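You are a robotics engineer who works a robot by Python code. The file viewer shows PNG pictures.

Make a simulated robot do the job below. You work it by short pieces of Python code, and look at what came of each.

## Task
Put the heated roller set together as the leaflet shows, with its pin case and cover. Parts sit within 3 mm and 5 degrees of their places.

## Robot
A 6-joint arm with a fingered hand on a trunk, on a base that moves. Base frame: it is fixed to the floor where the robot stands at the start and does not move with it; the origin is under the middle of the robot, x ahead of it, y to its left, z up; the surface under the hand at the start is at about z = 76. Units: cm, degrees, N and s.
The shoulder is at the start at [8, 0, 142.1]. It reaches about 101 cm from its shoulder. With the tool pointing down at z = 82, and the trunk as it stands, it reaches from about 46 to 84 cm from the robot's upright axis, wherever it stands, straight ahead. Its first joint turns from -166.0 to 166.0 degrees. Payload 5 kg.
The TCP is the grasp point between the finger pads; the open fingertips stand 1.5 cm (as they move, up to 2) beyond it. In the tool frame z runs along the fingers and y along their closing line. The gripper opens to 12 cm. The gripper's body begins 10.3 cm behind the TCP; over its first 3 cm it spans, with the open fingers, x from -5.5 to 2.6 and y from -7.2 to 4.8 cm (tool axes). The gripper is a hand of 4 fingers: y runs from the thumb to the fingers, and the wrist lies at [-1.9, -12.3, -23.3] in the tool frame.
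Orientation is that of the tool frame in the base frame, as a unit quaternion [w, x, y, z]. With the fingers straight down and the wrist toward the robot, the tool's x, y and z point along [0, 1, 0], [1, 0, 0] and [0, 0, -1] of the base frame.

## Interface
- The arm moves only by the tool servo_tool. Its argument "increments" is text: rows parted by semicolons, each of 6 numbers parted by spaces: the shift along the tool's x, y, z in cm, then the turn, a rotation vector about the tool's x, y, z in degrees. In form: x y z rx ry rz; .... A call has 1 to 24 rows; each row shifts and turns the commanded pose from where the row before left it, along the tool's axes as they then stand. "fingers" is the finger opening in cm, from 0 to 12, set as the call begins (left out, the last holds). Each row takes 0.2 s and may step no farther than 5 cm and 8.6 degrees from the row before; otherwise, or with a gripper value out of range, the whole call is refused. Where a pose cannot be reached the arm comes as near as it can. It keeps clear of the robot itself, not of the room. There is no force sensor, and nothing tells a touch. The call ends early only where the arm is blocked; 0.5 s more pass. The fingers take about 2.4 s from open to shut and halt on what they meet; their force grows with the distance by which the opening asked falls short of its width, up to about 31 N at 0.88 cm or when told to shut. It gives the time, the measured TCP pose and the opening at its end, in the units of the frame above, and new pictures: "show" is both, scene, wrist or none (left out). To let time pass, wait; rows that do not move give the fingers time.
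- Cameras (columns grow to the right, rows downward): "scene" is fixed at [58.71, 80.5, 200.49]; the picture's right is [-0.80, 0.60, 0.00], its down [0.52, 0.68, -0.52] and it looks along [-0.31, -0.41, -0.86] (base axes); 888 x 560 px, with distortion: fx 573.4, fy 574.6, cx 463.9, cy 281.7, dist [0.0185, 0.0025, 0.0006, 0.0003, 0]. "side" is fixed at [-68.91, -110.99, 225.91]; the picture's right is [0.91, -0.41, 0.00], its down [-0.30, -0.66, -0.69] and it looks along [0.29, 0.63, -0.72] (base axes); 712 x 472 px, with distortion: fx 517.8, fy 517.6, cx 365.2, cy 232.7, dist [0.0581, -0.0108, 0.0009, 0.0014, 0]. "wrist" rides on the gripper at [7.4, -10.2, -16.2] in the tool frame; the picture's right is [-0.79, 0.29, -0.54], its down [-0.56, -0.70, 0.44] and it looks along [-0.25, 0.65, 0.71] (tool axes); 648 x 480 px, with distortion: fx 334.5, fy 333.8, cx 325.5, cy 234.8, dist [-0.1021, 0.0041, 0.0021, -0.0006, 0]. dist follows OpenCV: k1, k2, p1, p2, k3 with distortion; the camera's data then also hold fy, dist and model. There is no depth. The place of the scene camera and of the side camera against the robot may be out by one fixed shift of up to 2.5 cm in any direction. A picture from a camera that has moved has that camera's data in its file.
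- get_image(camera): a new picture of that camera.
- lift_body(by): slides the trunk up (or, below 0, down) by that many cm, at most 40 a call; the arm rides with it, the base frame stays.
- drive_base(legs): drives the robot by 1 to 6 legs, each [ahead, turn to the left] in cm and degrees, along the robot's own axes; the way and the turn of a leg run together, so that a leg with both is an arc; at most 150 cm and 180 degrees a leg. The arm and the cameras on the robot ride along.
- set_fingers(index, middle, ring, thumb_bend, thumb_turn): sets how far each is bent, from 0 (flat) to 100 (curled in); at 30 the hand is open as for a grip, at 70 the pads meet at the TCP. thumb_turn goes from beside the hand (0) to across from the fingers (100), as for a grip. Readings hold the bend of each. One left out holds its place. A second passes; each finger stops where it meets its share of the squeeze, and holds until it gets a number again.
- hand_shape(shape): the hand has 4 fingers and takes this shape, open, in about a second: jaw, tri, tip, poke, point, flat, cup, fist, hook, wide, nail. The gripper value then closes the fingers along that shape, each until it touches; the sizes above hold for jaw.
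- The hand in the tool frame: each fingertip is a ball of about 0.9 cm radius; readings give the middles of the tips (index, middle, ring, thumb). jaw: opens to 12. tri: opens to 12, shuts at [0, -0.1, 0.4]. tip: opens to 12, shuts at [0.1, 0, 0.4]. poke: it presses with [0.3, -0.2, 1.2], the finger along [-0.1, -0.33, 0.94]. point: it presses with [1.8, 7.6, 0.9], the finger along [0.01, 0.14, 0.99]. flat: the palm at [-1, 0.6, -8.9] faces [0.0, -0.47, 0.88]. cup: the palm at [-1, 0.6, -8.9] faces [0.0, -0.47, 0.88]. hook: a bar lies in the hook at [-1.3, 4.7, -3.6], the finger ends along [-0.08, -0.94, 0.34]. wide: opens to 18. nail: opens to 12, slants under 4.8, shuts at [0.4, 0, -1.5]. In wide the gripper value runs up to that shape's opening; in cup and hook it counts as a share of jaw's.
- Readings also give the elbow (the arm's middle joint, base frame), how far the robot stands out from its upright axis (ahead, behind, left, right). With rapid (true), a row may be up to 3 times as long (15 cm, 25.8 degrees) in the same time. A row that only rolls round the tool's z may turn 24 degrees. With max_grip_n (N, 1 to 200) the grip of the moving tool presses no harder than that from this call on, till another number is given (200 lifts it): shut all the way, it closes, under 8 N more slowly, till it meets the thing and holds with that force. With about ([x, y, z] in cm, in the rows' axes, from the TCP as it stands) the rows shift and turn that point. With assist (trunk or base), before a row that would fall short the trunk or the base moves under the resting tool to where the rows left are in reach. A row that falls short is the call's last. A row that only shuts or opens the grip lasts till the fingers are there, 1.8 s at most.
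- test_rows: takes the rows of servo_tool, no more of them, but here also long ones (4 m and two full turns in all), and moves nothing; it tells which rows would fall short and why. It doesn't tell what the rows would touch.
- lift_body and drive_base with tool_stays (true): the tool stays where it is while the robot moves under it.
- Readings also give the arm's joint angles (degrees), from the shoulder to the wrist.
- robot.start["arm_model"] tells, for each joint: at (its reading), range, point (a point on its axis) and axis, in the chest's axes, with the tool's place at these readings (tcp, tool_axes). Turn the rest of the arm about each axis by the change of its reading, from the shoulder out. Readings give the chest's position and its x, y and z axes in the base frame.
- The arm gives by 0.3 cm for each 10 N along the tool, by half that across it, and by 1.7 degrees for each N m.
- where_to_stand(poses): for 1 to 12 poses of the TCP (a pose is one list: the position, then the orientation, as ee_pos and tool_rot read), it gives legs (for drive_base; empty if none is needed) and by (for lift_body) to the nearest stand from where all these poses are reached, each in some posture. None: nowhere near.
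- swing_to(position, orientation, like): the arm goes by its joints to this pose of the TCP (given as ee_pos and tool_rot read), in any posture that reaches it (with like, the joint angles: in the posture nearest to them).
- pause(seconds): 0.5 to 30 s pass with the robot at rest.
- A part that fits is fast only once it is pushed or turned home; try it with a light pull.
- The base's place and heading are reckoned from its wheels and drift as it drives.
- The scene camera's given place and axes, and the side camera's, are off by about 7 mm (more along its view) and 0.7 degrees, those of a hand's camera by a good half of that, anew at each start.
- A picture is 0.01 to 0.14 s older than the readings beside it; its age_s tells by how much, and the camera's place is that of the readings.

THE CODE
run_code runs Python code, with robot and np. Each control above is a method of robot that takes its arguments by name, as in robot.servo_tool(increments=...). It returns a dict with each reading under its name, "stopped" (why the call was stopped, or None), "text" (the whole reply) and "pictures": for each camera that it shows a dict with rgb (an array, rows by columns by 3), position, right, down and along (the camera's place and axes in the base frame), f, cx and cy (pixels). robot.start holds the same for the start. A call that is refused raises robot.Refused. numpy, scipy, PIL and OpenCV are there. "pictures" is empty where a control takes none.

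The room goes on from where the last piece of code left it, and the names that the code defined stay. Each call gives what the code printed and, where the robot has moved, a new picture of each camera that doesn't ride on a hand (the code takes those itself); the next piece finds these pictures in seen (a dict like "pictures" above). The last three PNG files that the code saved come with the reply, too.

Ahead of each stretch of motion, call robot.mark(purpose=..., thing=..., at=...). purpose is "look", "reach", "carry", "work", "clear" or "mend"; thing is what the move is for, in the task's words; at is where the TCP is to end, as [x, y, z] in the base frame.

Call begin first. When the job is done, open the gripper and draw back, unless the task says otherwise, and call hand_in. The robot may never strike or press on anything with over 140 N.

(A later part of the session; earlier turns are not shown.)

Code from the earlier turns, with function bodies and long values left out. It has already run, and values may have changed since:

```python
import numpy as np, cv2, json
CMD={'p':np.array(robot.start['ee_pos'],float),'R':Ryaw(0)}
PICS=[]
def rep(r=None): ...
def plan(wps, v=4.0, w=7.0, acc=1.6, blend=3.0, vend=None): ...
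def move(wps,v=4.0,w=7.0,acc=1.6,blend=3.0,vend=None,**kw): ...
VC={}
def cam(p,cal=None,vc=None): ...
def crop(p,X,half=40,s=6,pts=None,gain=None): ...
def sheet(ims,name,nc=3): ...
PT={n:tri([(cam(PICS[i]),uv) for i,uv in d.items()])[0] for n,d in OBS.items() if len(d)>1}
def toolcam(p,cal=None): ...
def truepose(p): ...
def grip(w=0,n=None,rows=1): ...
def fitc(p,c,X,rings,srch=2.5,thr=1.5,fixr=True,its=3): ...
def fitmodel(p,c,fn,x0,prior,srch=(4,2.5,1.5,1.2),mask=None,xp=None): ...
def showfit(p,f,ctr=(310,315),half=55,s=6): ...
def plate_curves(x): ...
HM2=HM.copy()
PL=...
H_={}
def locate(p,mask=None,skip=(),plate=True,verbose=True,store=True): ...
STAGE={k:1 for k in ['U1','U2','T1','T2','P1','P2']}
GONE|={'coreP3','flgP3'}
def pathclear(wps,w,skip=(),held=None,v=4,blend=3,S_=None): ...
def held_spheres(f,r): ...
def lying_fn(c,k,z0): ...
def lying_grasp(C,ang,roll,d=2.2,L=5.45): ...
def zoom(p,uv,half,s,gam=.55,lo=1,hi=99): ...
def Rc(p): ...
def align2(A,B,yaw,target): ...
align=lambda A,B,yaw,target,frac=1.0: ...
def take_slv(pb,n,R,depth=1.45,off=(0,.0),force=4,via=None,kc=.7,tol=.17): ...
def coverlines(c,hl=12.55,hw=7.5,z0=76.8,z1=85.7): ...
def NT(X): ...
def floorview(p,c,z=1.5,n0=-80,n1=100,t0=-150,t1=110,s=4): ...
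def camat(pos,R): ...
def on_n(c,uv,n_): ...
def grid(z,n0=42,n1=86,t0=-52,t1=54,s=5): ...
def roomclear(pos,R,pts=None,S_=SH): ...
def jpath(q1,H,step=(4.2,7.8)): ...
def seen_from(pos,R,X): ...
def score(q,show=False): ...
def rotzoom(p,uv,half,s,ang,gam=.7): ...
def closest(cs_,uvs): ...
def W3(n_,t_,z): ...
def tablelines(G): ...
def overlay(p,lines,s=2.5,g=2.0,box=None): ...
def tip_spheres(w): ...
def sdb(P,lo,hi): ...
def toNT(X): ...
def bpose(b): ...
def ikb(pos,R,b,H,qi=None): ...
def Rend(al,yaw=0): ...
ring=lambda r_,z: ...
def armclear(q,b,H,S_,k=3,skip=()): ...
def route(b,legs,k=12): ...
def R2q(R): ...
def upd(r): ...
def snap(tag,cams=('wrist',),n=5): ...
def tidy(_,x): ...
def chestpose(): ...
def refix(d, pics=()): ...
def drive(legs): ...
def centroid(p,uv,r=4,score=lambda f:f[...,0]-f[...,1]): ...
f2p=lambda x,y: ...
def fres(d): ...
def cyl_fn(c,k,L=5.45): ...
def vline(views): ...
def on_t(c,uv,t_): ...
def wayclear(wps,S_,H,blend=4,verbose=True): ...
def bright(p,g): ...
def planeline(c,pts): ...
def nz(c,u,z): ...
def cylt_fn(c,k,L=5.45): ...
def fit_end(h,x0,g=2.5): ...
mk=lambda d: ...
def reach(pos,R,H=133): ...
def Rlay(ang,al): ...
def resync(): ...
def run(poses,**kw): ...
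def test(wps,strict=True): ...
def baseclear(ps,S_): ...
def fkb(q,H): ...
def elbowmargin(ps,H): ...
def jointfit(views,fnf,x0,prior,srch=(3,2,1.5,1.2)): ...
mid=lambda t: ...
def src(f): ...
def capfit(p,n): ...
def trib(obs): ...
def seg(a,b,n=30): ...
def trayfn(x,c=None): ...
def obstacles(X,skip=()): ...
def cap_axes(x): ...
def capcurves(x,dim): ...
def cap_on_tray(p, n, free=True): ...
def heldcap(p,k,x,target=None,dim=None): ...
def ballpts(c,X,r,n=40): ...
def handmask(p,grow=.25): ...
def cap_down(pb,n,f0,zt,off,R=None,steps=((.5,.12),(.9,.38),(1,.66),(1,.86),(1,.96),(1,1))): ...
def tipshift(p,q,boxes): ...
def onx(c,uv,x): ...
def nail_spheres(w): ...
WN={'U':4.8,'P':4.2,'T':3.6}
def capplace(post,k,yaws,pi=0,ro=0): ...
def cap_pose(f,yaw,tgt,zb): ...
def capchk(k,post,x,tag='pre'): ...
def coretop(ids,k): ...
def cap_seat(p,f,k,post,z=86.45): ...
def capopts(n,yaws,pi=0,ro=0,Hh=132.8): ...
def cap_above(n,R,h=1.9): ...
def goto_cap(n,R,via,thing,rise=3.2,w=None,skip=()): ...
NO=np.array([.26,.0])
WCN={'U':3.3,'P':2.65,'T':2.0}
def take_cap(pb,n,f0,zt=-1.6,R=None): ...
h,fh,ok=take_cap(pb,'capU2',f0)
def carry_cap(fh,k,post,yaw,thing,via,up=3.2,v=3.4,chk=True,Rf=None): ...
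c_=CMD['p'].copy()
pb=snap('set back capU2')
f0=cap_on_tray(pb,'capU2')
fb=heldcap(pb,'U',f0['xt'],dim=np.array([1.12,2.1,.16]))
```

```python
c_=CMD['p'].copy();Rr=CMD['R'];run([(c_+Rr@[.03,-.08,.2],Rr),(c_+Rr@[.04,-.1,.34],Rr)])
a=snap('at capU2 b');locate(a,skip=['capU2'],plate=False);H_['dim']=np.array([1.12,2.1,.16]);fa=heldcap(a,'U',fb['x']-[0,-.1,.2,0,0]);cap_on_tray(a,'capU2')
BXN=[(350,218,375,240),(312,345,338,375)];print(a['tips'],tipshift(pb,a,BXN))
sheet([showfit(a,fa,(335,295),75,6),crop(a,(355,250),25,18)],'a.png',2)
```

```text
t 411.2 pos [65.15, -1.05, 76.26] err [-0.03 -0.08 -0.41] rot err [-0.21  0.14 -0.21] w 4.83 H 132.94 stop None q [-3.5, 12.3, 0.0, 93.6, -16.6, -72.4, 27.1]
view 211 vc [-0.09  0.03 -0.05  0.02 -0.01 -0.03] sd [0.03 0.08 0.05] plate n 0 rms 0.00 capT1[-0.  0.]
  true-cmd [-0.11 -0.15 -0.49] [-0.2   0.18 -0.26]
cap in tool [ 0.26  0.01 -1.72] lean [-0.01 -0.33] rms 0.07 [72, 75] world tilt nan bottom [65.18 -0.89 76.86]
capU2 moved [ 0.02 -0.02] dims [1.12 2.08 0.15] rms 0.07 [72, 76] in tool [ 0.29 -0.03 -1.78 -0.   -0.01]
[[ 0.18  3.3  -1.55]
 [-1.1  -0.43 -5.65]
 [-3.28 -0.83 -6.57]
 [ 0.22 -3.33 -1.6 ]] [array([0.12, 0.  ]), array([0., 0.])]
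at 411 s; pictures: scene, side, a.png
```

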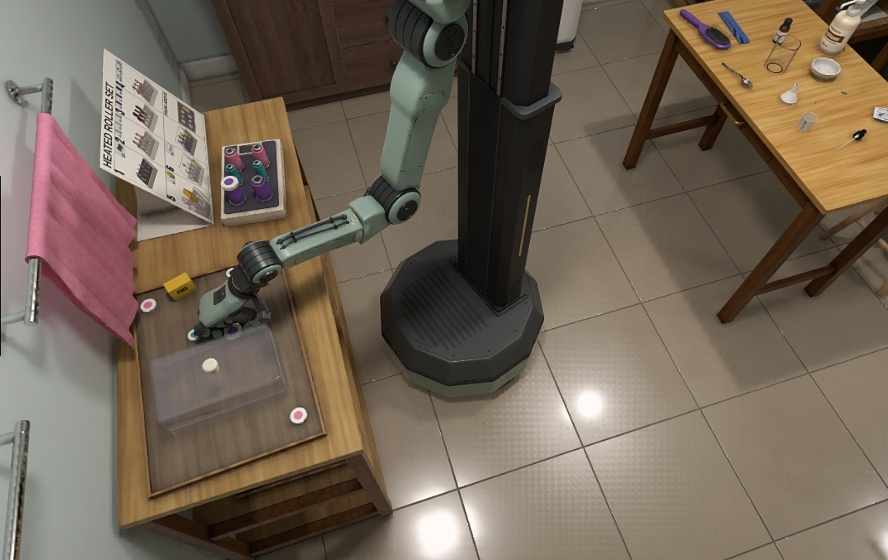

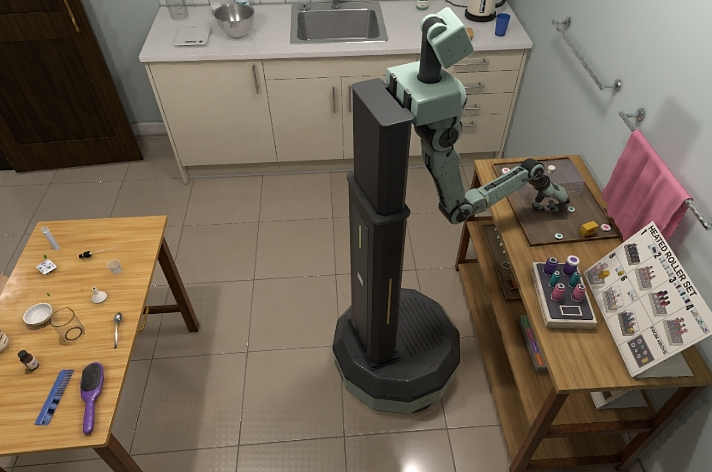

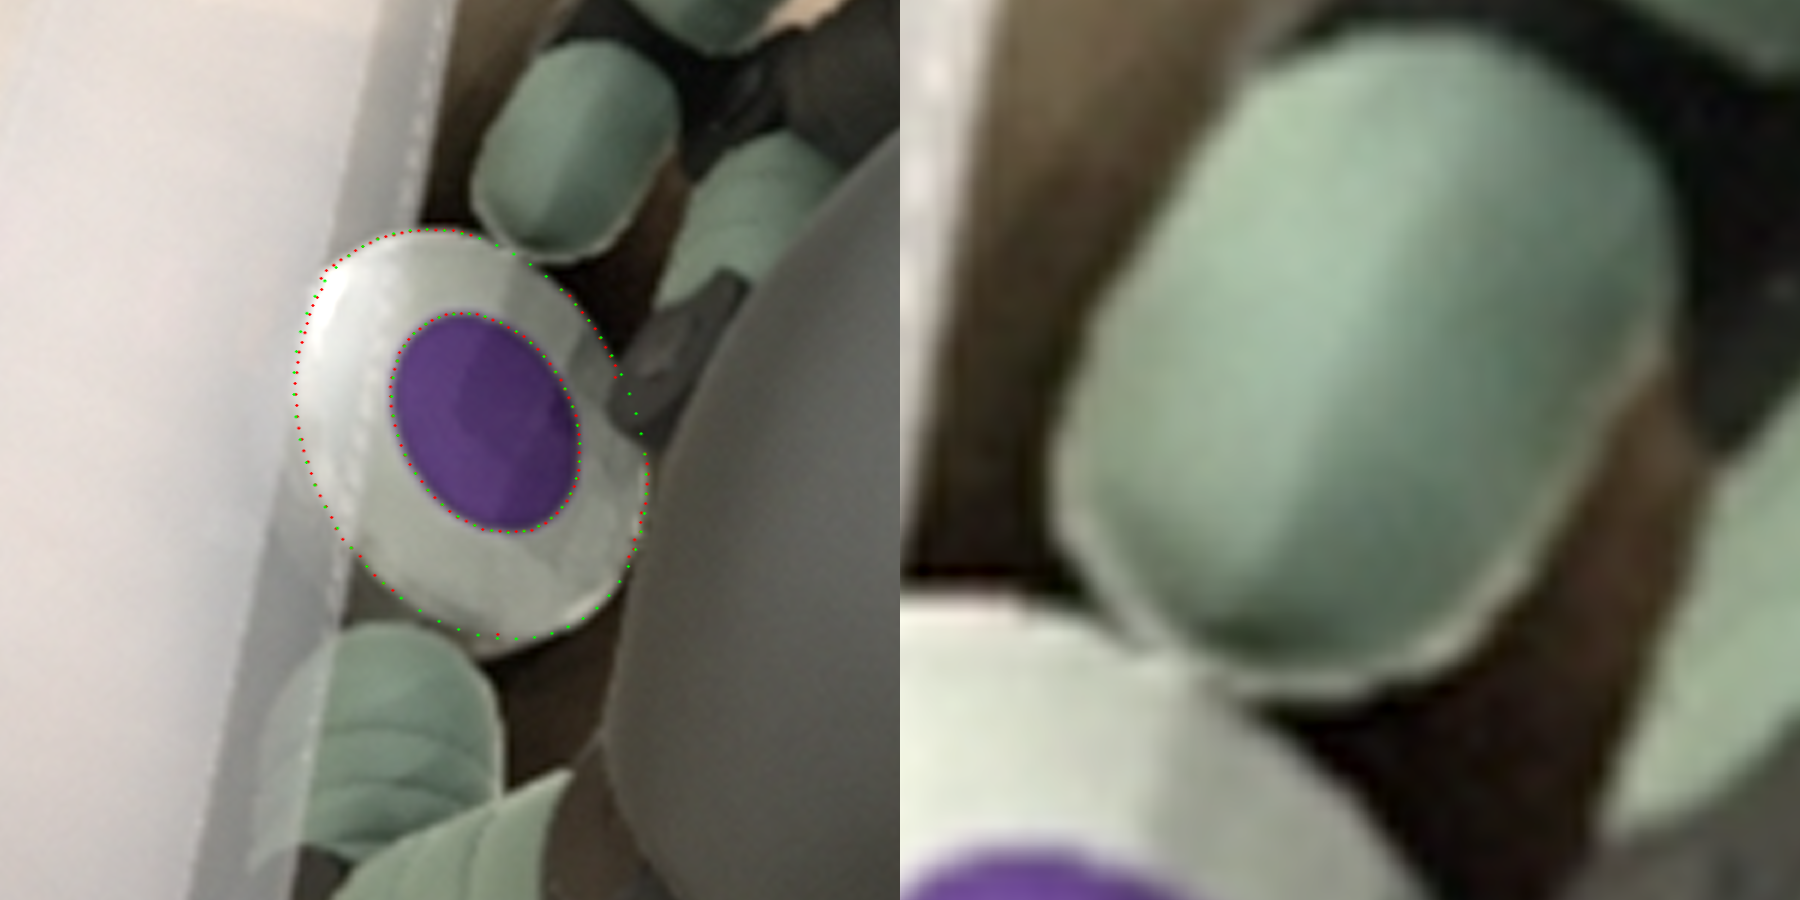

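```python
c_=CMD['p'].copy();Rr=CMD['R'];run([(c_+Rr@[0,0,.25],Rr)])
a2=snap('at capU2 c');locate(a2,skip=['capU2'],plate=False);fa2=heldcap(a2,'U',fa['x']-[0,0,.15,0,0]);cap_on_tray(a2,'capU2')
print(a2['tips'],tipshift(a,a2,[(350,218,375,240),(318,345,338,375),(235,235,245,250)]))
sheet([showfit(a,fa,(335,295),75,6),showfit(a2,fa2,(335,295),75,6)],'a.png',2)
```

```text
t 411.8 pos [65.06, -1.08, 76.15] err [-0.12 -0.11 -0.27] rot err [-0.24 -0.01 -0.37] w 4.83 H 132.96 stop None q [-3.5, 12.3, 0.0, 93.4, -16.7, -72.0, 27.3]
view 212 vc [ 0.04  0.02 -0.03  0.01 -0.    0.01] sd [0.03 0.07 0.05] plate n 0 rms 0.00 capT1[-0. -0.]
  true-cmd [-0.07 -0.1  -0.27] [-0.24 -0.09 -0.27]
cap in tool [ 0.28 -0.05 -1.82] lean [ 0.19 -0.68] rms 0.05 [72, 76] world tilt nan bottom [65.15 -0.78 76.93]
capU2 moved [0.02 0.03] dims [1.12 2.09 0.16] rms 0.05 [72, 76] in tool [ 0.28 -0.05 -1.81 -0.   -0.01]
[[ 0.32  3.36 -1.58]
 [-1.1  -0.43 -5.65]
 [-3.28 -0.83 -6.57]
 [ 0.22 -3.33 -1.6 ]] [array([ 0.  , -0.12]), array([-0.25,  0.  ]), array([4.  , 1.62])]
at 412 s; pictures: scene, side, a.png
```

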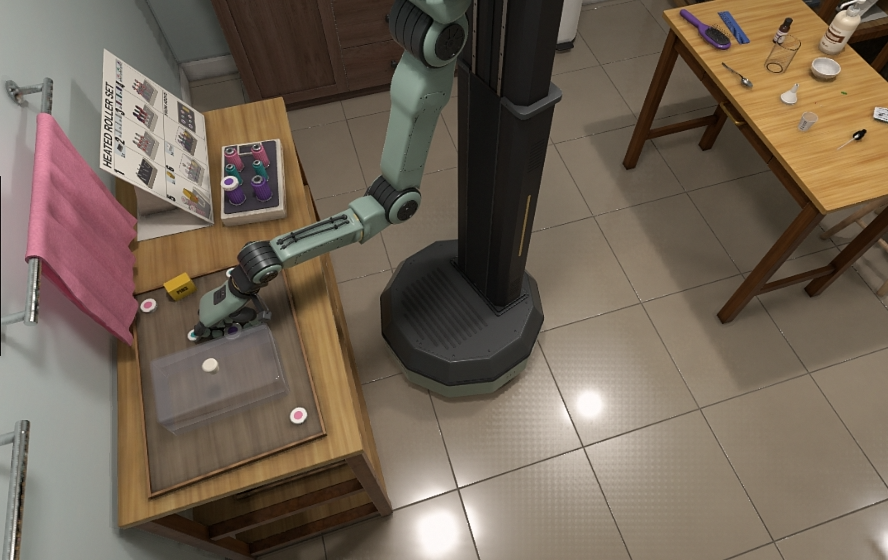

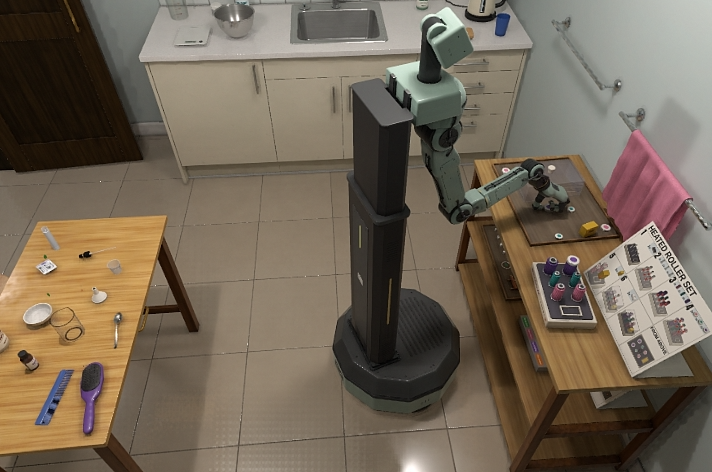

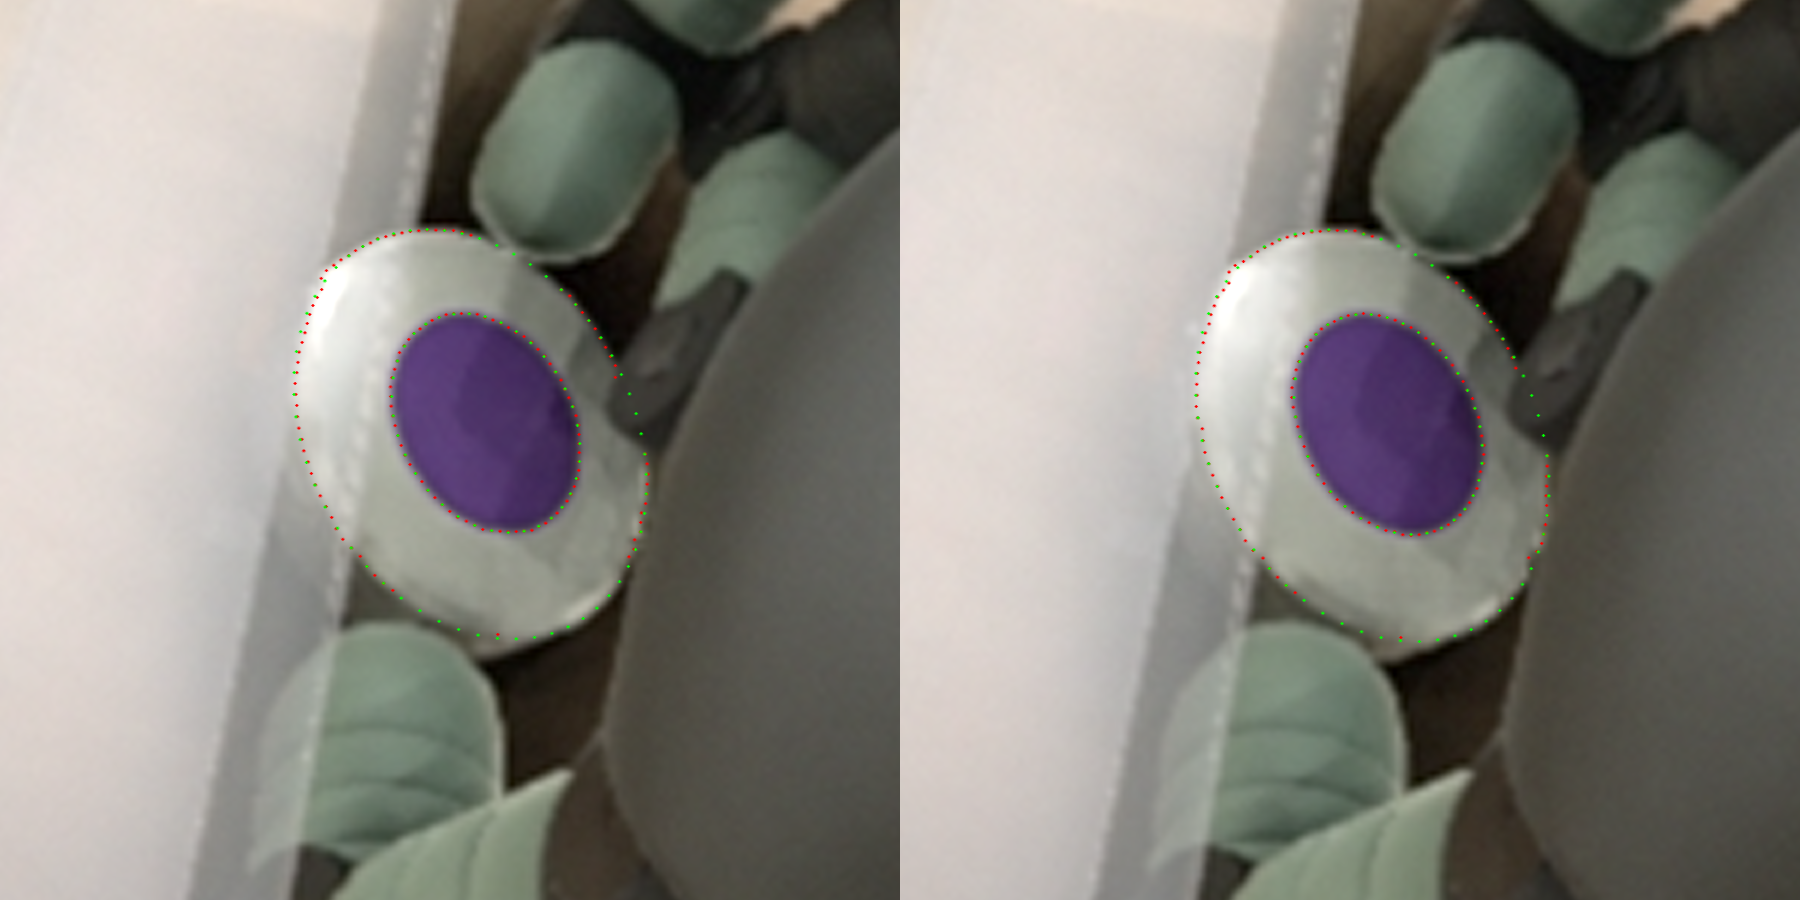

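```python
c_=CMD['p'].copy();Rr=CMD['R'];run([(c_+[0,0,.15],Rr)]*4,fingers=WCN['U'],max_grip_n=5);GONE.add('capU2')
h=snap('held capU2');locate(h,plate=False);fh=heldcap(h,'U',fa2['x'],PT['capU2']);print(h['tips'])
p,f=carry_cap(fh,'U','postU1',-64,'purple cap',[(np.r_[49,-19.5,89],-48)])
```

```text
t 413.1 pos [65.07, -1.09, 76.14] err [-0.11 -0.12 -0.43] rot err [-0.11  0.21 -0.21] w 3.79 H 132.96 stop None q [-3.5, 12.3, 0.0, 93.4, -16.6, -72.2, 27.1]
view 213 vc [ 0.02  0.01 -0.02  0.01 -0.    0.01] sd [0.03 0.07 0.05] plate n 0 rms 0.00 capT1[-0. -0.]
  true-cmd [-0.07 -0.06 -0.4 ] [-0.18  0.17 -0.25]
cap in tool [ 0.31 -0.06 -1.81] lean [ 0.17 -0.49] rms 0.07 [72, 64] world tilt 0.5 bottom [ 0.03  0.1  76.94]
[[ 0.29  2.81 -1.53]
 [-1.1  -0.46 -6.22]
 [-3.28 -0.8  -7.18]
 [ 0.25 -2.84 -1.7 ]]
t 414.2 pos [65.09, -1.16, 77.36] err [-0.09 -0.19 -0.61] rot err [-0.17  0.3  -0.21] w 3.64 H 132.79 stop None q [-3.5, 12.6, 0.0, 95.2, -16.4, -74.2, 26.5]
cap in tool [ 0.35 -0.1  -1.74] lean [ 0.33 -1.34] rms 0.05 [72, 64] world tilt 1.5 bottom [65.11 -0.72 78.13]
[((1.88, 0.97), 'postU2'), ((2.74, 0.0), 'cover'), ((3.17, 0.97), 'postT1'), ((3.66, 0.97), 'postT2'), ((3.84, 0.0), 'capT2')]
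t 417.7 pos [40.59, -30.64, 87.03] err [-0.28  0.05 -0.22] rot err [-0.01  0.55 -0.04] w 3.63 H 132.8 stop None q [35.8, 0.6, 0.0, 127.4, -17.0, -93.3, 20.6]
view 215 vc [-0.13  0.09 -0.14  0.03  0.04  0.03] sd [0.02 0.03 0.05] plate n 39 rms 0.08 
  true-cmd [-0.34  0.11 -0.34] [0.04 0.67 0.1 ]
cap in tool [ 0.37 -0.12 -1.77] lean [ 0.37 -1.7 ] rms 0.06 [72, 57] world tilt 0.7 bottom [-0.19  0.07 87.63]
at 418 s; pictures: scene, side, a.png
```

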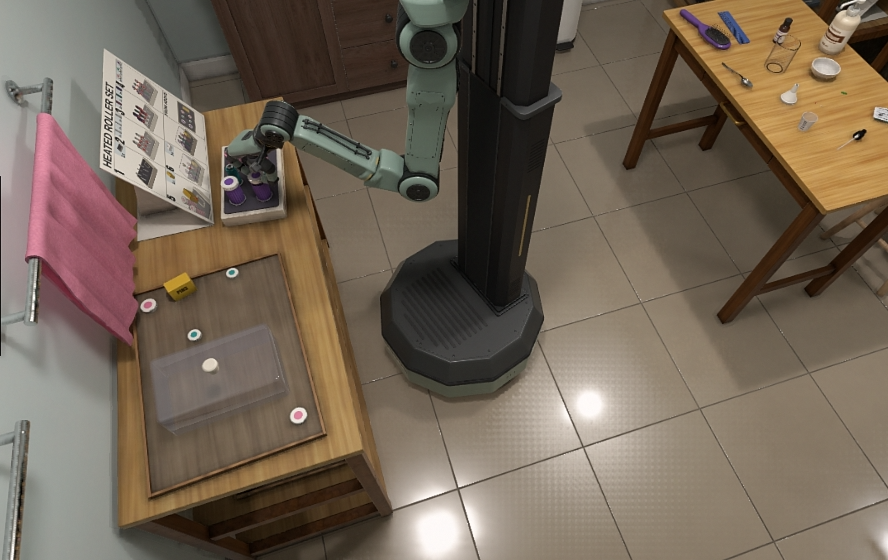

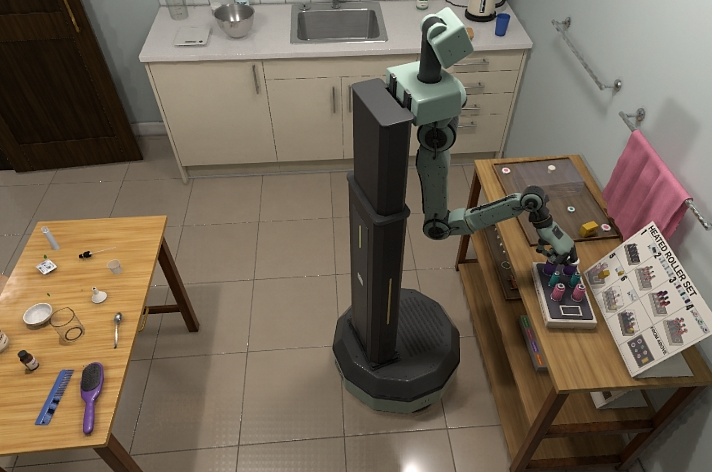

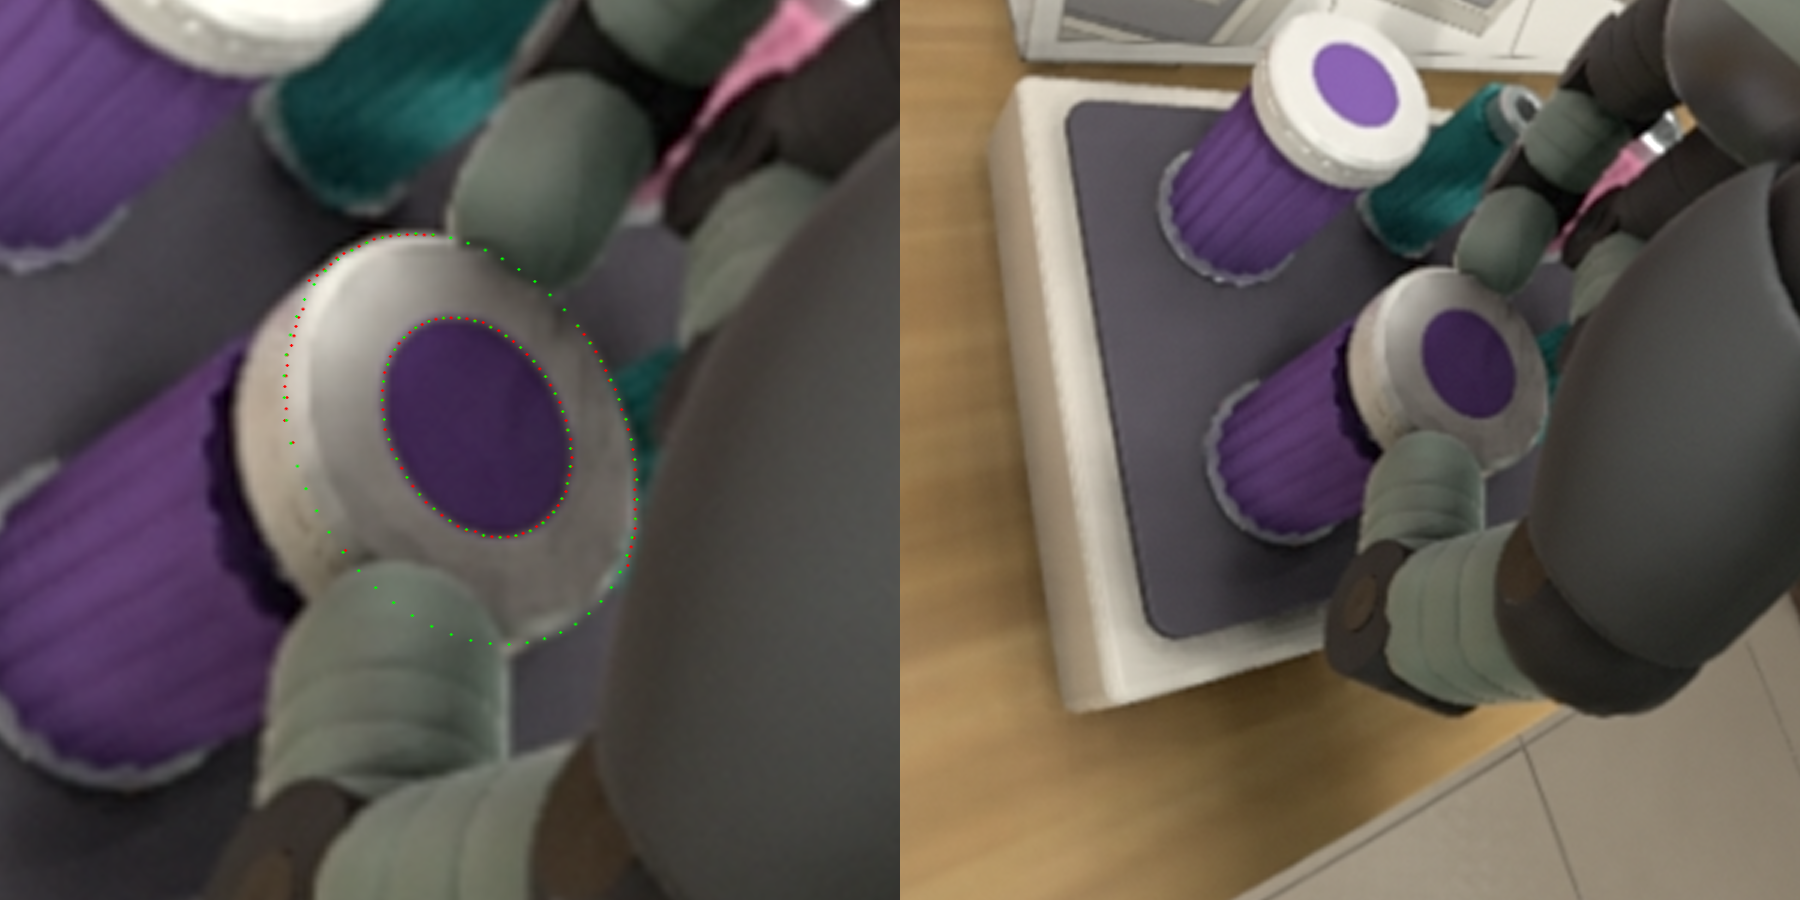

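```python
def seated(p,k,x0=None,verbose=True):
    # full pose of a seated cap from one view
    c=toolcam(p);a,Rr=truepose(p);u=Rr.T@[0,0,-1.];X=np.r_[PT['post'+k][:2],87.66]
    dim={'U':[1.12,2.1,.16],'P':DIMP,'T':DIMT}[k[0]]
    f=fitmodel(p,c,lambda y:capcurves(y,dim),np.r_[Rr.T@(X-a),u[:2]/u[2]],np.array([1,1,1,.3,.3]),mask=((HM2>0)|(handmask(p)>0)).astype(np.uint8))
    A,u,e,g=cap_axes(f['x']);f['w']=a+Rr@A;f['tilt']=np.degrees(np.arccos(min(1,-(Rr@u)[2]/np.linalg.norm(Rr@u))))
    c=cam(p);d=f['w']-c['position'];f['wz']=c['position']+d*((X-c['position'])[:2]@d[:2])/(d[:2]@d[:2])
    if verbose: print(k,'seated off',f['w']-np.r_[X[:2],0],'tilt %.1f'%f['tilt'],'if centred',f['wz']-np.r_[X[:2],0],'rms %.2f'%f['rms'],f['n'])
    return f
DIMP=[.93,1.78,.16];DIMT=[.735,1.45,.16]
fs=seated(p,'U2')
def flange(p,k):
    r={'U':2.09,'P':1.77,'T':1.45}[k[0]];X=np.r_[PT['post'+k][:2],80.85]
    f_=fitc(p,cam(p),X,[(r,-1,'L',(180,80))],srch=2.5);print(k,'flange',f_['X']-X,'rms %.2f'%f_['rms'],f_['n']);return f_
for pp in(PICS[203],p):
    for k in('U1','U2'): flange(pp,k)
sheet([overlay(p,[cv[0] for cv in plate_curves(PL)],2,1.6)],'a.png',1)
```

```text
U2 seated off [-0.04 -0.04 87.58] tilt 0.1 if centred [-0.04 -0.01 87.61] rms 0.05 [72, 119]
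U1 flange [-0.04 -0.02  0.  ] rms 0.18 40
U2 flange [-0.04 -0.01  0.  ] rms 0.12 40
U1 flange [-0.06 -0.    0.  ] rms 0.23 40
U2 flange [-0.04 -0.01  0.  ] rms 0.21 40
at 418 s; pictures: a.png
```

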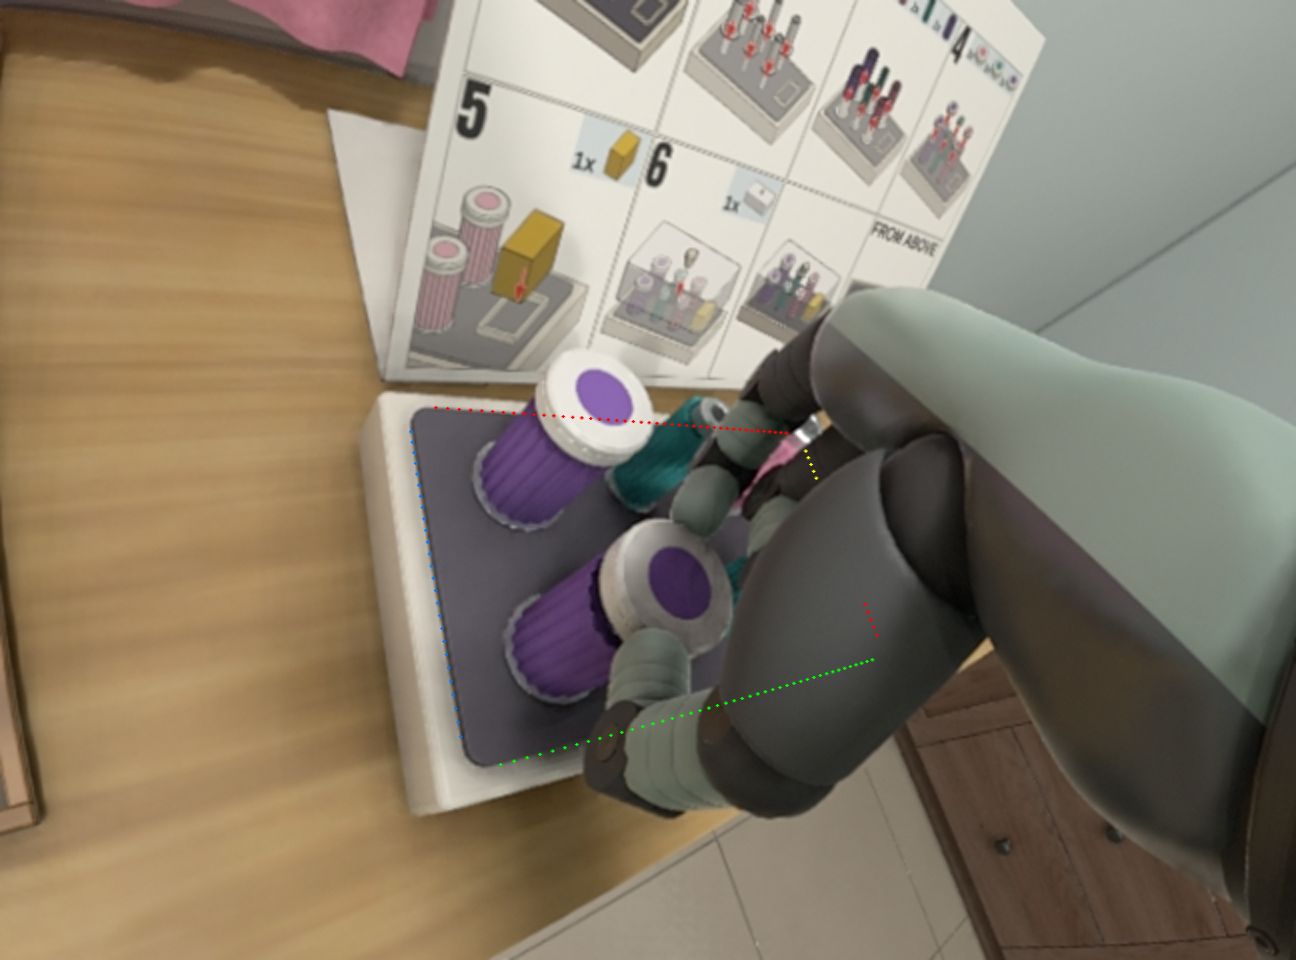

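```python
POFF=np.array([-.03,0])
def cap_seat(p,f,k,post,z=86.52):
    e=PT[post][:2]+POFF-f['wB'][:2];c_=CMD['p'].copy();Rr=CMD['R'];d=f['wB'][2]-z;d0=max(f['wB'][2]-87.3,.05)
    run([(c_+np.r_[e*a_,-b_],Rr) for a_,b_ in((.8,d0*.4),(1,d0*.8),(1,d0+.08),(1,d0+.3),(1,d-.2),(1,d))])
    p2,f2=capchk(k,post,f['x'],'seat')
    sheet([showfit(p,f,(335,295),75,6),showfit(p2,f2,(335,295),75,6)],'a.png',2)
    assert f2['wB'][2]<86.85 and np.linalg.norm(f2['wB'][:2]-PT[post][:2])<.2 and not f2['tilt']>3.5,'not in'
    return p2,f2
def cap_release(p2,f2,k,post,thing):
    robot.mark(purpose='clear',thing=thing,at=tidy(0,CMD['p']+[0,0,3]))
    upd(robot.servo_tool(increments='0 0 0 0 0 0',fingers=WN[k],max_grip_n=200));rep()
    q=snap('released cap '+post);locate(q,verbose=False);fq=heldcap(q,k,f2['x'],PT[post]);print(q['tips'][[0,3]]);STAGE[post[4:]]=3
    sheet([showfit(p2,f2,(335,295),75,6),showfit(q,fq,(335,295),75,6)],'a.png',2);return q,fq
p2,f2=cap_seat(p,f,'U','postU1')
q,fq=cap_release(p2,f2,'U','postU1','purple cap')
capopts('capT1',(-30,-20,-10,0));capopts('capT2',(-30,-20,-10));capopts('capP2',(-20,0,20,30,40,50))
capplace('postT2','T',range(-80,21,10));capplace('postT1','T',range(-80,21,10))
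```

```text
t 419.2 pos [40.82, -30.79, 85.92] err [-0.22 -0.02 -0.22] rot err [-0.01  0.55  0.1 ] w 3.66 H 132.8 stop None q [35.8, 0.0, 0.0, 126.1, -17.0, -91.3, 21.2]
view 216 vc [-0.01  0.01 -0.05  0.01  0.01 -0.01] sd [0.02 0.02 0.04] plate n 40 rms 0.07 
  true-cmd [-0.35  0.06 -0.24] [0.05 0.63 0.12]
cap in tool [ 0.37 -0.17 -1.83] lean [ 1.08 -0.65] rms 0.06 [71, 56] world tilt nan bottom [-0.03 -0.02 86.69]
t 420.7 pos [40.7, -30.77, 85.9] err [-0.34 -0.   -0.24] rot err [-0.01  0.55 -0.04] w 4.84 H 132.8 stop None q [35.8, -0.1, 0.0, 126.0, -17.0, -91.2, 21.2]
cap in tool [ 0.44 -0.2  -1.95] lean [ 1.01 -1.34] rms 0.06 [72, 69] world tilt 0.7 bottom [-0.04  0.04 86.65]
[[ 0.29  3.32 -1.53]
 [ 0.24 -3.51 -1.66]]
   capT1 -30 [(0.61, 'rim'), (2.9, 'box'), (11.23, 'leaflet')] el102 w-72
   capT1 -20 [(1.14, 'rim'), (2.6, 'box'), (11.53, 'leaflet')] el102 w-71
   capT1 -10 [(0.74, 'rim'), (2.49, 'box'), (11.01, 'leaflet')] el101 w-71
   capT1 0 [(0.18, 'rim'), (2.7, 'box'), (10.61, 'leaflet')] el99 w-73
   capT2 -30 [(4.7, 'towel'), (4.71, 'cover'), (5.31, 'knob')] el76 w-68
   capT2 -20 [(4.68, 'towel'), (5.27, 'cover'), (6.01, 'box')] el77 w-65
   capT2 -10 [(4.8, 'towel'), (4.86, 'cover'), (6.42, 'rim')] el77 w-64
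   capP2 -20 [(-0.35, 'rim'), (0.01, 'cover'), (10.41, 'knob')] el81 w-79
   capP2 0 [(-0.28, 'rim'), (0.69, 'cover'), (10.05, 'knob')] el86 w-71
   capP2 20 [(-0.02, 'rim'), (1.62, 'cover'), (10.39, 'knob')] el87 w-67
   capP2 30 [(0.25, 'rim'), (1.95, 'cover'), (10.6, 'knob')] el86 w-67
   capP2 40 [(0.61, 'rim'), (1.33, 'cover'), (10.49, 'knob')] el84 w-68
   capP2 50 [(0.54, 'rim'), (0.69, 'cover'), (10.1, 'knob')] el81 w-71
   postT2 -80 [(0.33, 'postU2'), (0.81, 'postU1')] el110 w-93 el113 w-97
   postT2 -70 [(0.53, 'postU1'), (1.04, 'postU2')] el112 w-90 el115 w-94
   postT2 -60 [(0.58, 'postU1'), (1.67, 'postU2')] el113 w-87 el116 w-92
   postT2 -50 [(0.97, 'postU1'), (1.42, 'postT1')] el113 w-86 el116 w-91
   postT2 -40 [(0.82, 'postT1'), (1.63, 'postU1')] el112 w-87 el115 w-91
   postT2 -30 [(0.54, 'postT1'), (2.2, 'postP2')] el110 w-88 el113 w-93
   postT2 -20 [(0.58, 'postT1'), (2.24, 'postP2')] el108 w-90 el110 w-95
   postT2 -10 [(0.94, 'postT1'), (2.35, 'postP1')] el105 w-93 el107 w-97
   postT2 0 [(1.61, 'postT1'), (1.86, 'postP1')] el101 w-97 el104 w-101
   postT2 10 [(1.59, 'postU2'), (1.61, 'postP1')] el97 w-100 el99 w-104
   postT2 20 [(0.95, 'postU2'), (1.63, 'postP2')] el92 w-104 el95 w-108
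   postT1 -80 [(0.35, 'postU1'), (1.41, 'postP1')] el122 w-95 el124 w-100
   postT1 -70 [(1.06, 'postU1'), (1.85, 'postP1')] el123 w-91 el126 w-97
   postT1 -60 [(1.69, 'postU1'), (1.85, 'postP1')] el123 w-89 el126 w-95
   postT1 -50 [(1.89, 'postT2'), (1.96, 'postP1')] el123 w-89 el126 w-94
   postT1 -40 [(1.47, 'postT2'), (2.08, 'postP1')] el122 w-89 el125 w-95
   postT1 -30 [(1.27, 'postT2'), (2.21, 'postP1')] el120 w-91 el123 w-96
   postT1 -20 [(1.33, 'postT2'), (2.25, 'postP1')] el118 w-94 el121 w-99
   postT1 -10 [(1.63, 'postT2'), (2.29, 'postU2')] el115 w-98 el118 w-102
   postT1 0 [(1.91, 'postU2'), (2.08, 'postT2')] el111 w-102 el114 w-106
   postT1 10 [(1.58, 'postU1'), (1.72, 'postU2')] el107 w-106 el110 w-110
   postT1 20 [(0.95, 'postU1'), (1.66, 'postP1')] el103 w-110 el106 w-114
at 421 s; pictures: scene, side, a.png
```

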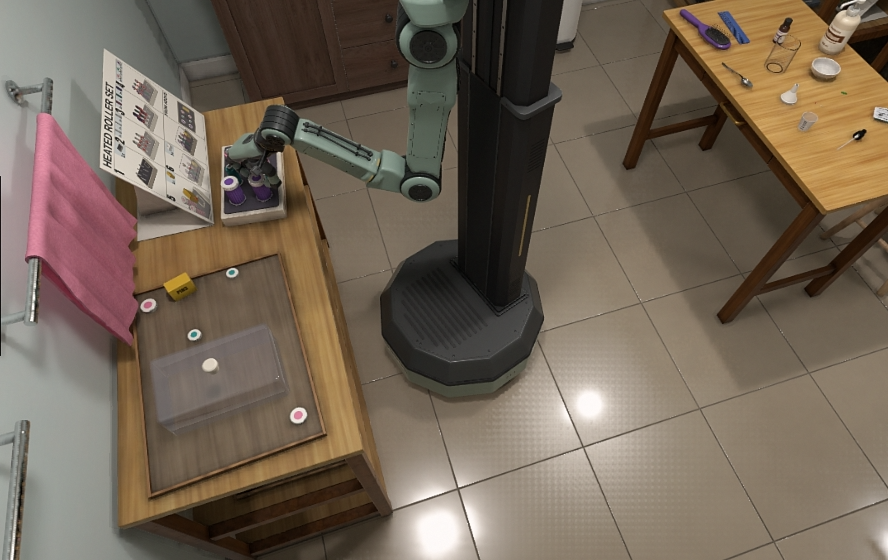

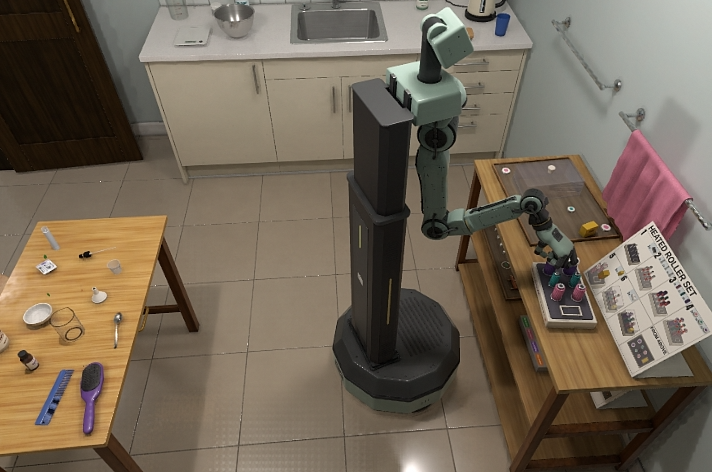

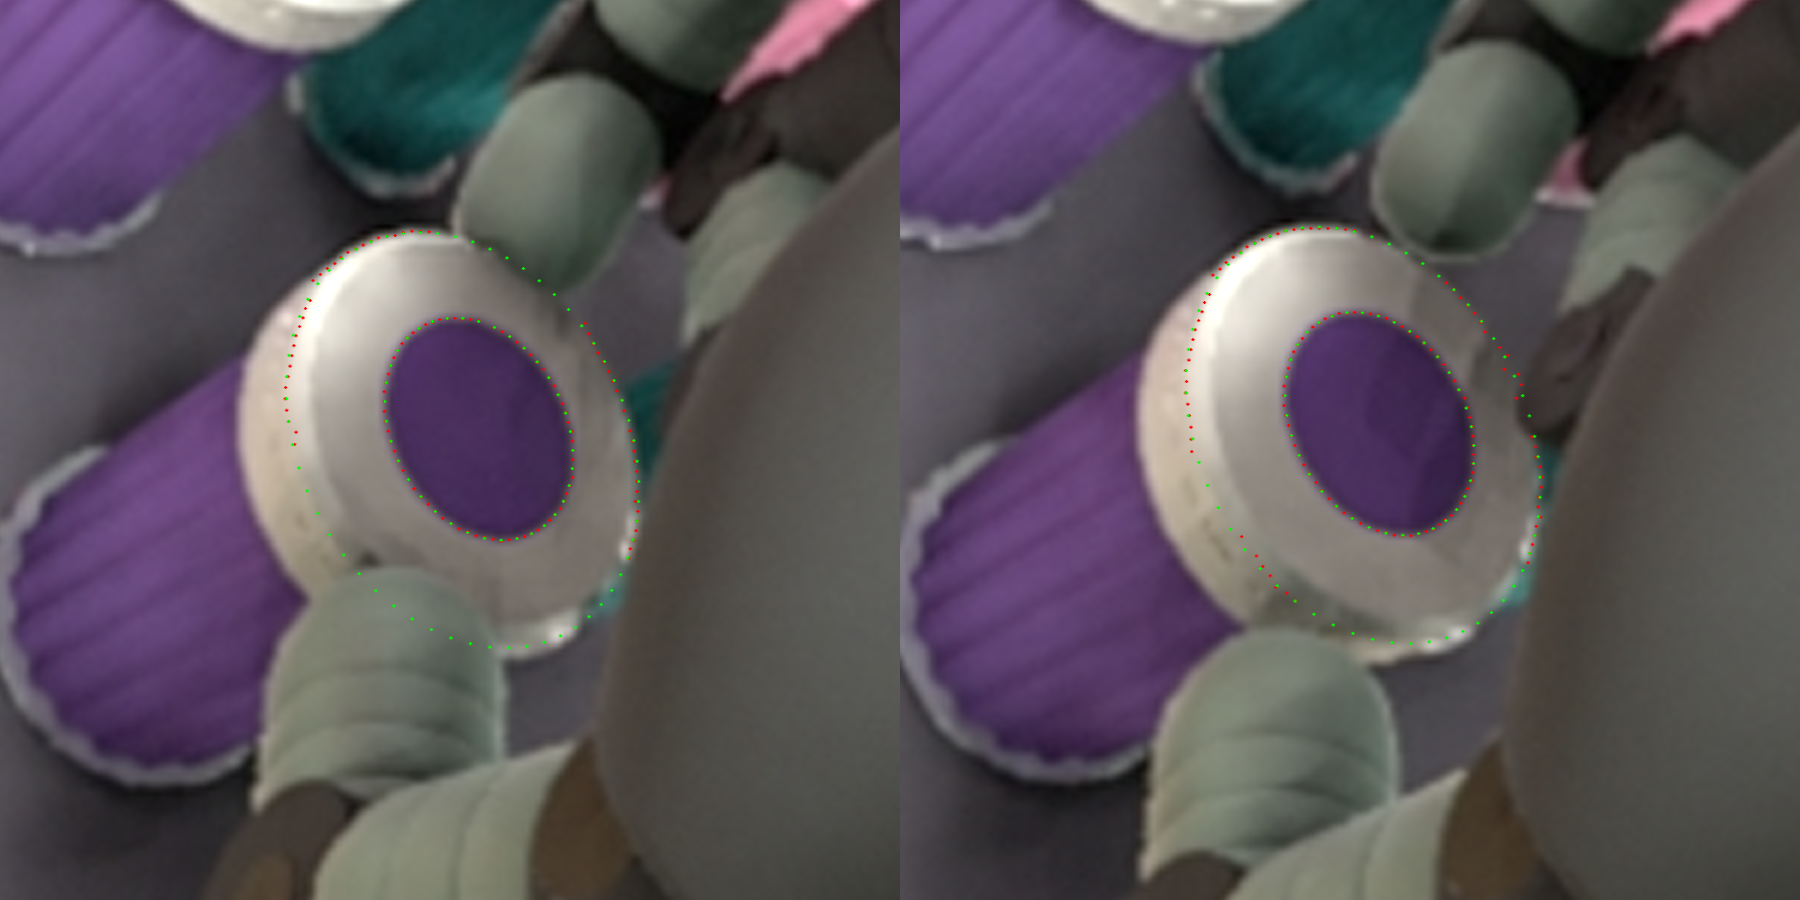

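```python
ZT=-1.8;NO=np.array([.29,.0])
def goto_cap(n,R,via,thing,rise=3.2,w=None,skip=(),w0=4.8):
    pos,R=cap_above(n,R);c_=CMD['p'].copy();R0=CMD['R']
    wps=[(c_+[0,0,rise],R0)]+via+[(pos+[0,0,2.5],R),(pos,R)]
    pathclear(wps,0,list(skip),S_=nail_spheres(max(w0,w or 0)),blend=2);test(wps)
    robot.mark(purpose='reach',thing=thing,at=tidy(0,pos-[0,0,2.3]))
    ps=[(c_+[0,0,.5],R0)];old=CMD['p'];CMD['p']=ps[0][0];ps+=plan(wps,v=4,acc=1.4,blend=3);CMD['p']=old
    if w is not None and w<w0:
        # narrow the pinch only once the tips are above the cap just set
        i=next(j for j,(P_,R_) in enumerate(ps) if P_[2]>c_[2]+2.2)+1;run(ps[:i]);ps=plan(wps[1:],v=4,acc=1.4,blend=3)
    run(ps,**({} if w is None else {'fingers':w}))
    pb=snap('above '+n);locate(pb,skip=[n],plate=False);f0=cap_on_tray(pb,n);print(pb['tips'][[0,3]])
    sheet([showfit(pb,f0,(335,295),75,6),crop(pb,(335,295),150,3)],'a.png',2);return pb,f0
pb,f0=goto_cap('capT1',-19,[(np.r_[50,-21.5,88],-40)],'teal cap',skip=['postU1'],w=3.6)
```

```text
[((1.58, 0.0), 'postU2'), ((1.73, 0.95), 'capT1'), ((2.08, 0.95), 'rim'), ((2.49, 0.95), 'box'), ((3.14, 0.0), 'postT2')]
t 421.8 pos [41.2, -30.39, 88.89] err [-0.19  0.01 -0.22] rot err [-0.27  0.49 -0.19] w 4.84 H 132.79 stop None q [35.1, 2.4, 0.0, 129.0, -17.3, -96.4, 19.8]
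t 424.2 pos [58.17, -16.01, 78.07] err [-0.17 -0.05 -0.39] rot err [-0.29  0.21  0.13] w 3.51 H 132.8 stop None q [18.6, 6.5, 0.0, 104.5, 0.1, -74.3, -0.6]
view 218 vc [ 0.    0.22  0.04 -0.   -0.02  0.03] sd [0.03 0.02 0.04] plate n 0 rms 0.00 capT2[-0. -0.] capP1[ 0. -0.]
  true-cmd [-0.15 -0.02 -0.39] [-0.25  0.35  0.07]
capT1 moved [ 0.03 -0.  ] dims [0.73 1.45 0.17] rms 0.04 [71, 87] in tool [0.38 0.03 0.1  0.01 0.  ]
[[ 0.3   2.73 -1.48]
 [ 0.31 -2.84 -1.56]]
at 424 s; pictures: scene, side, a.png
```

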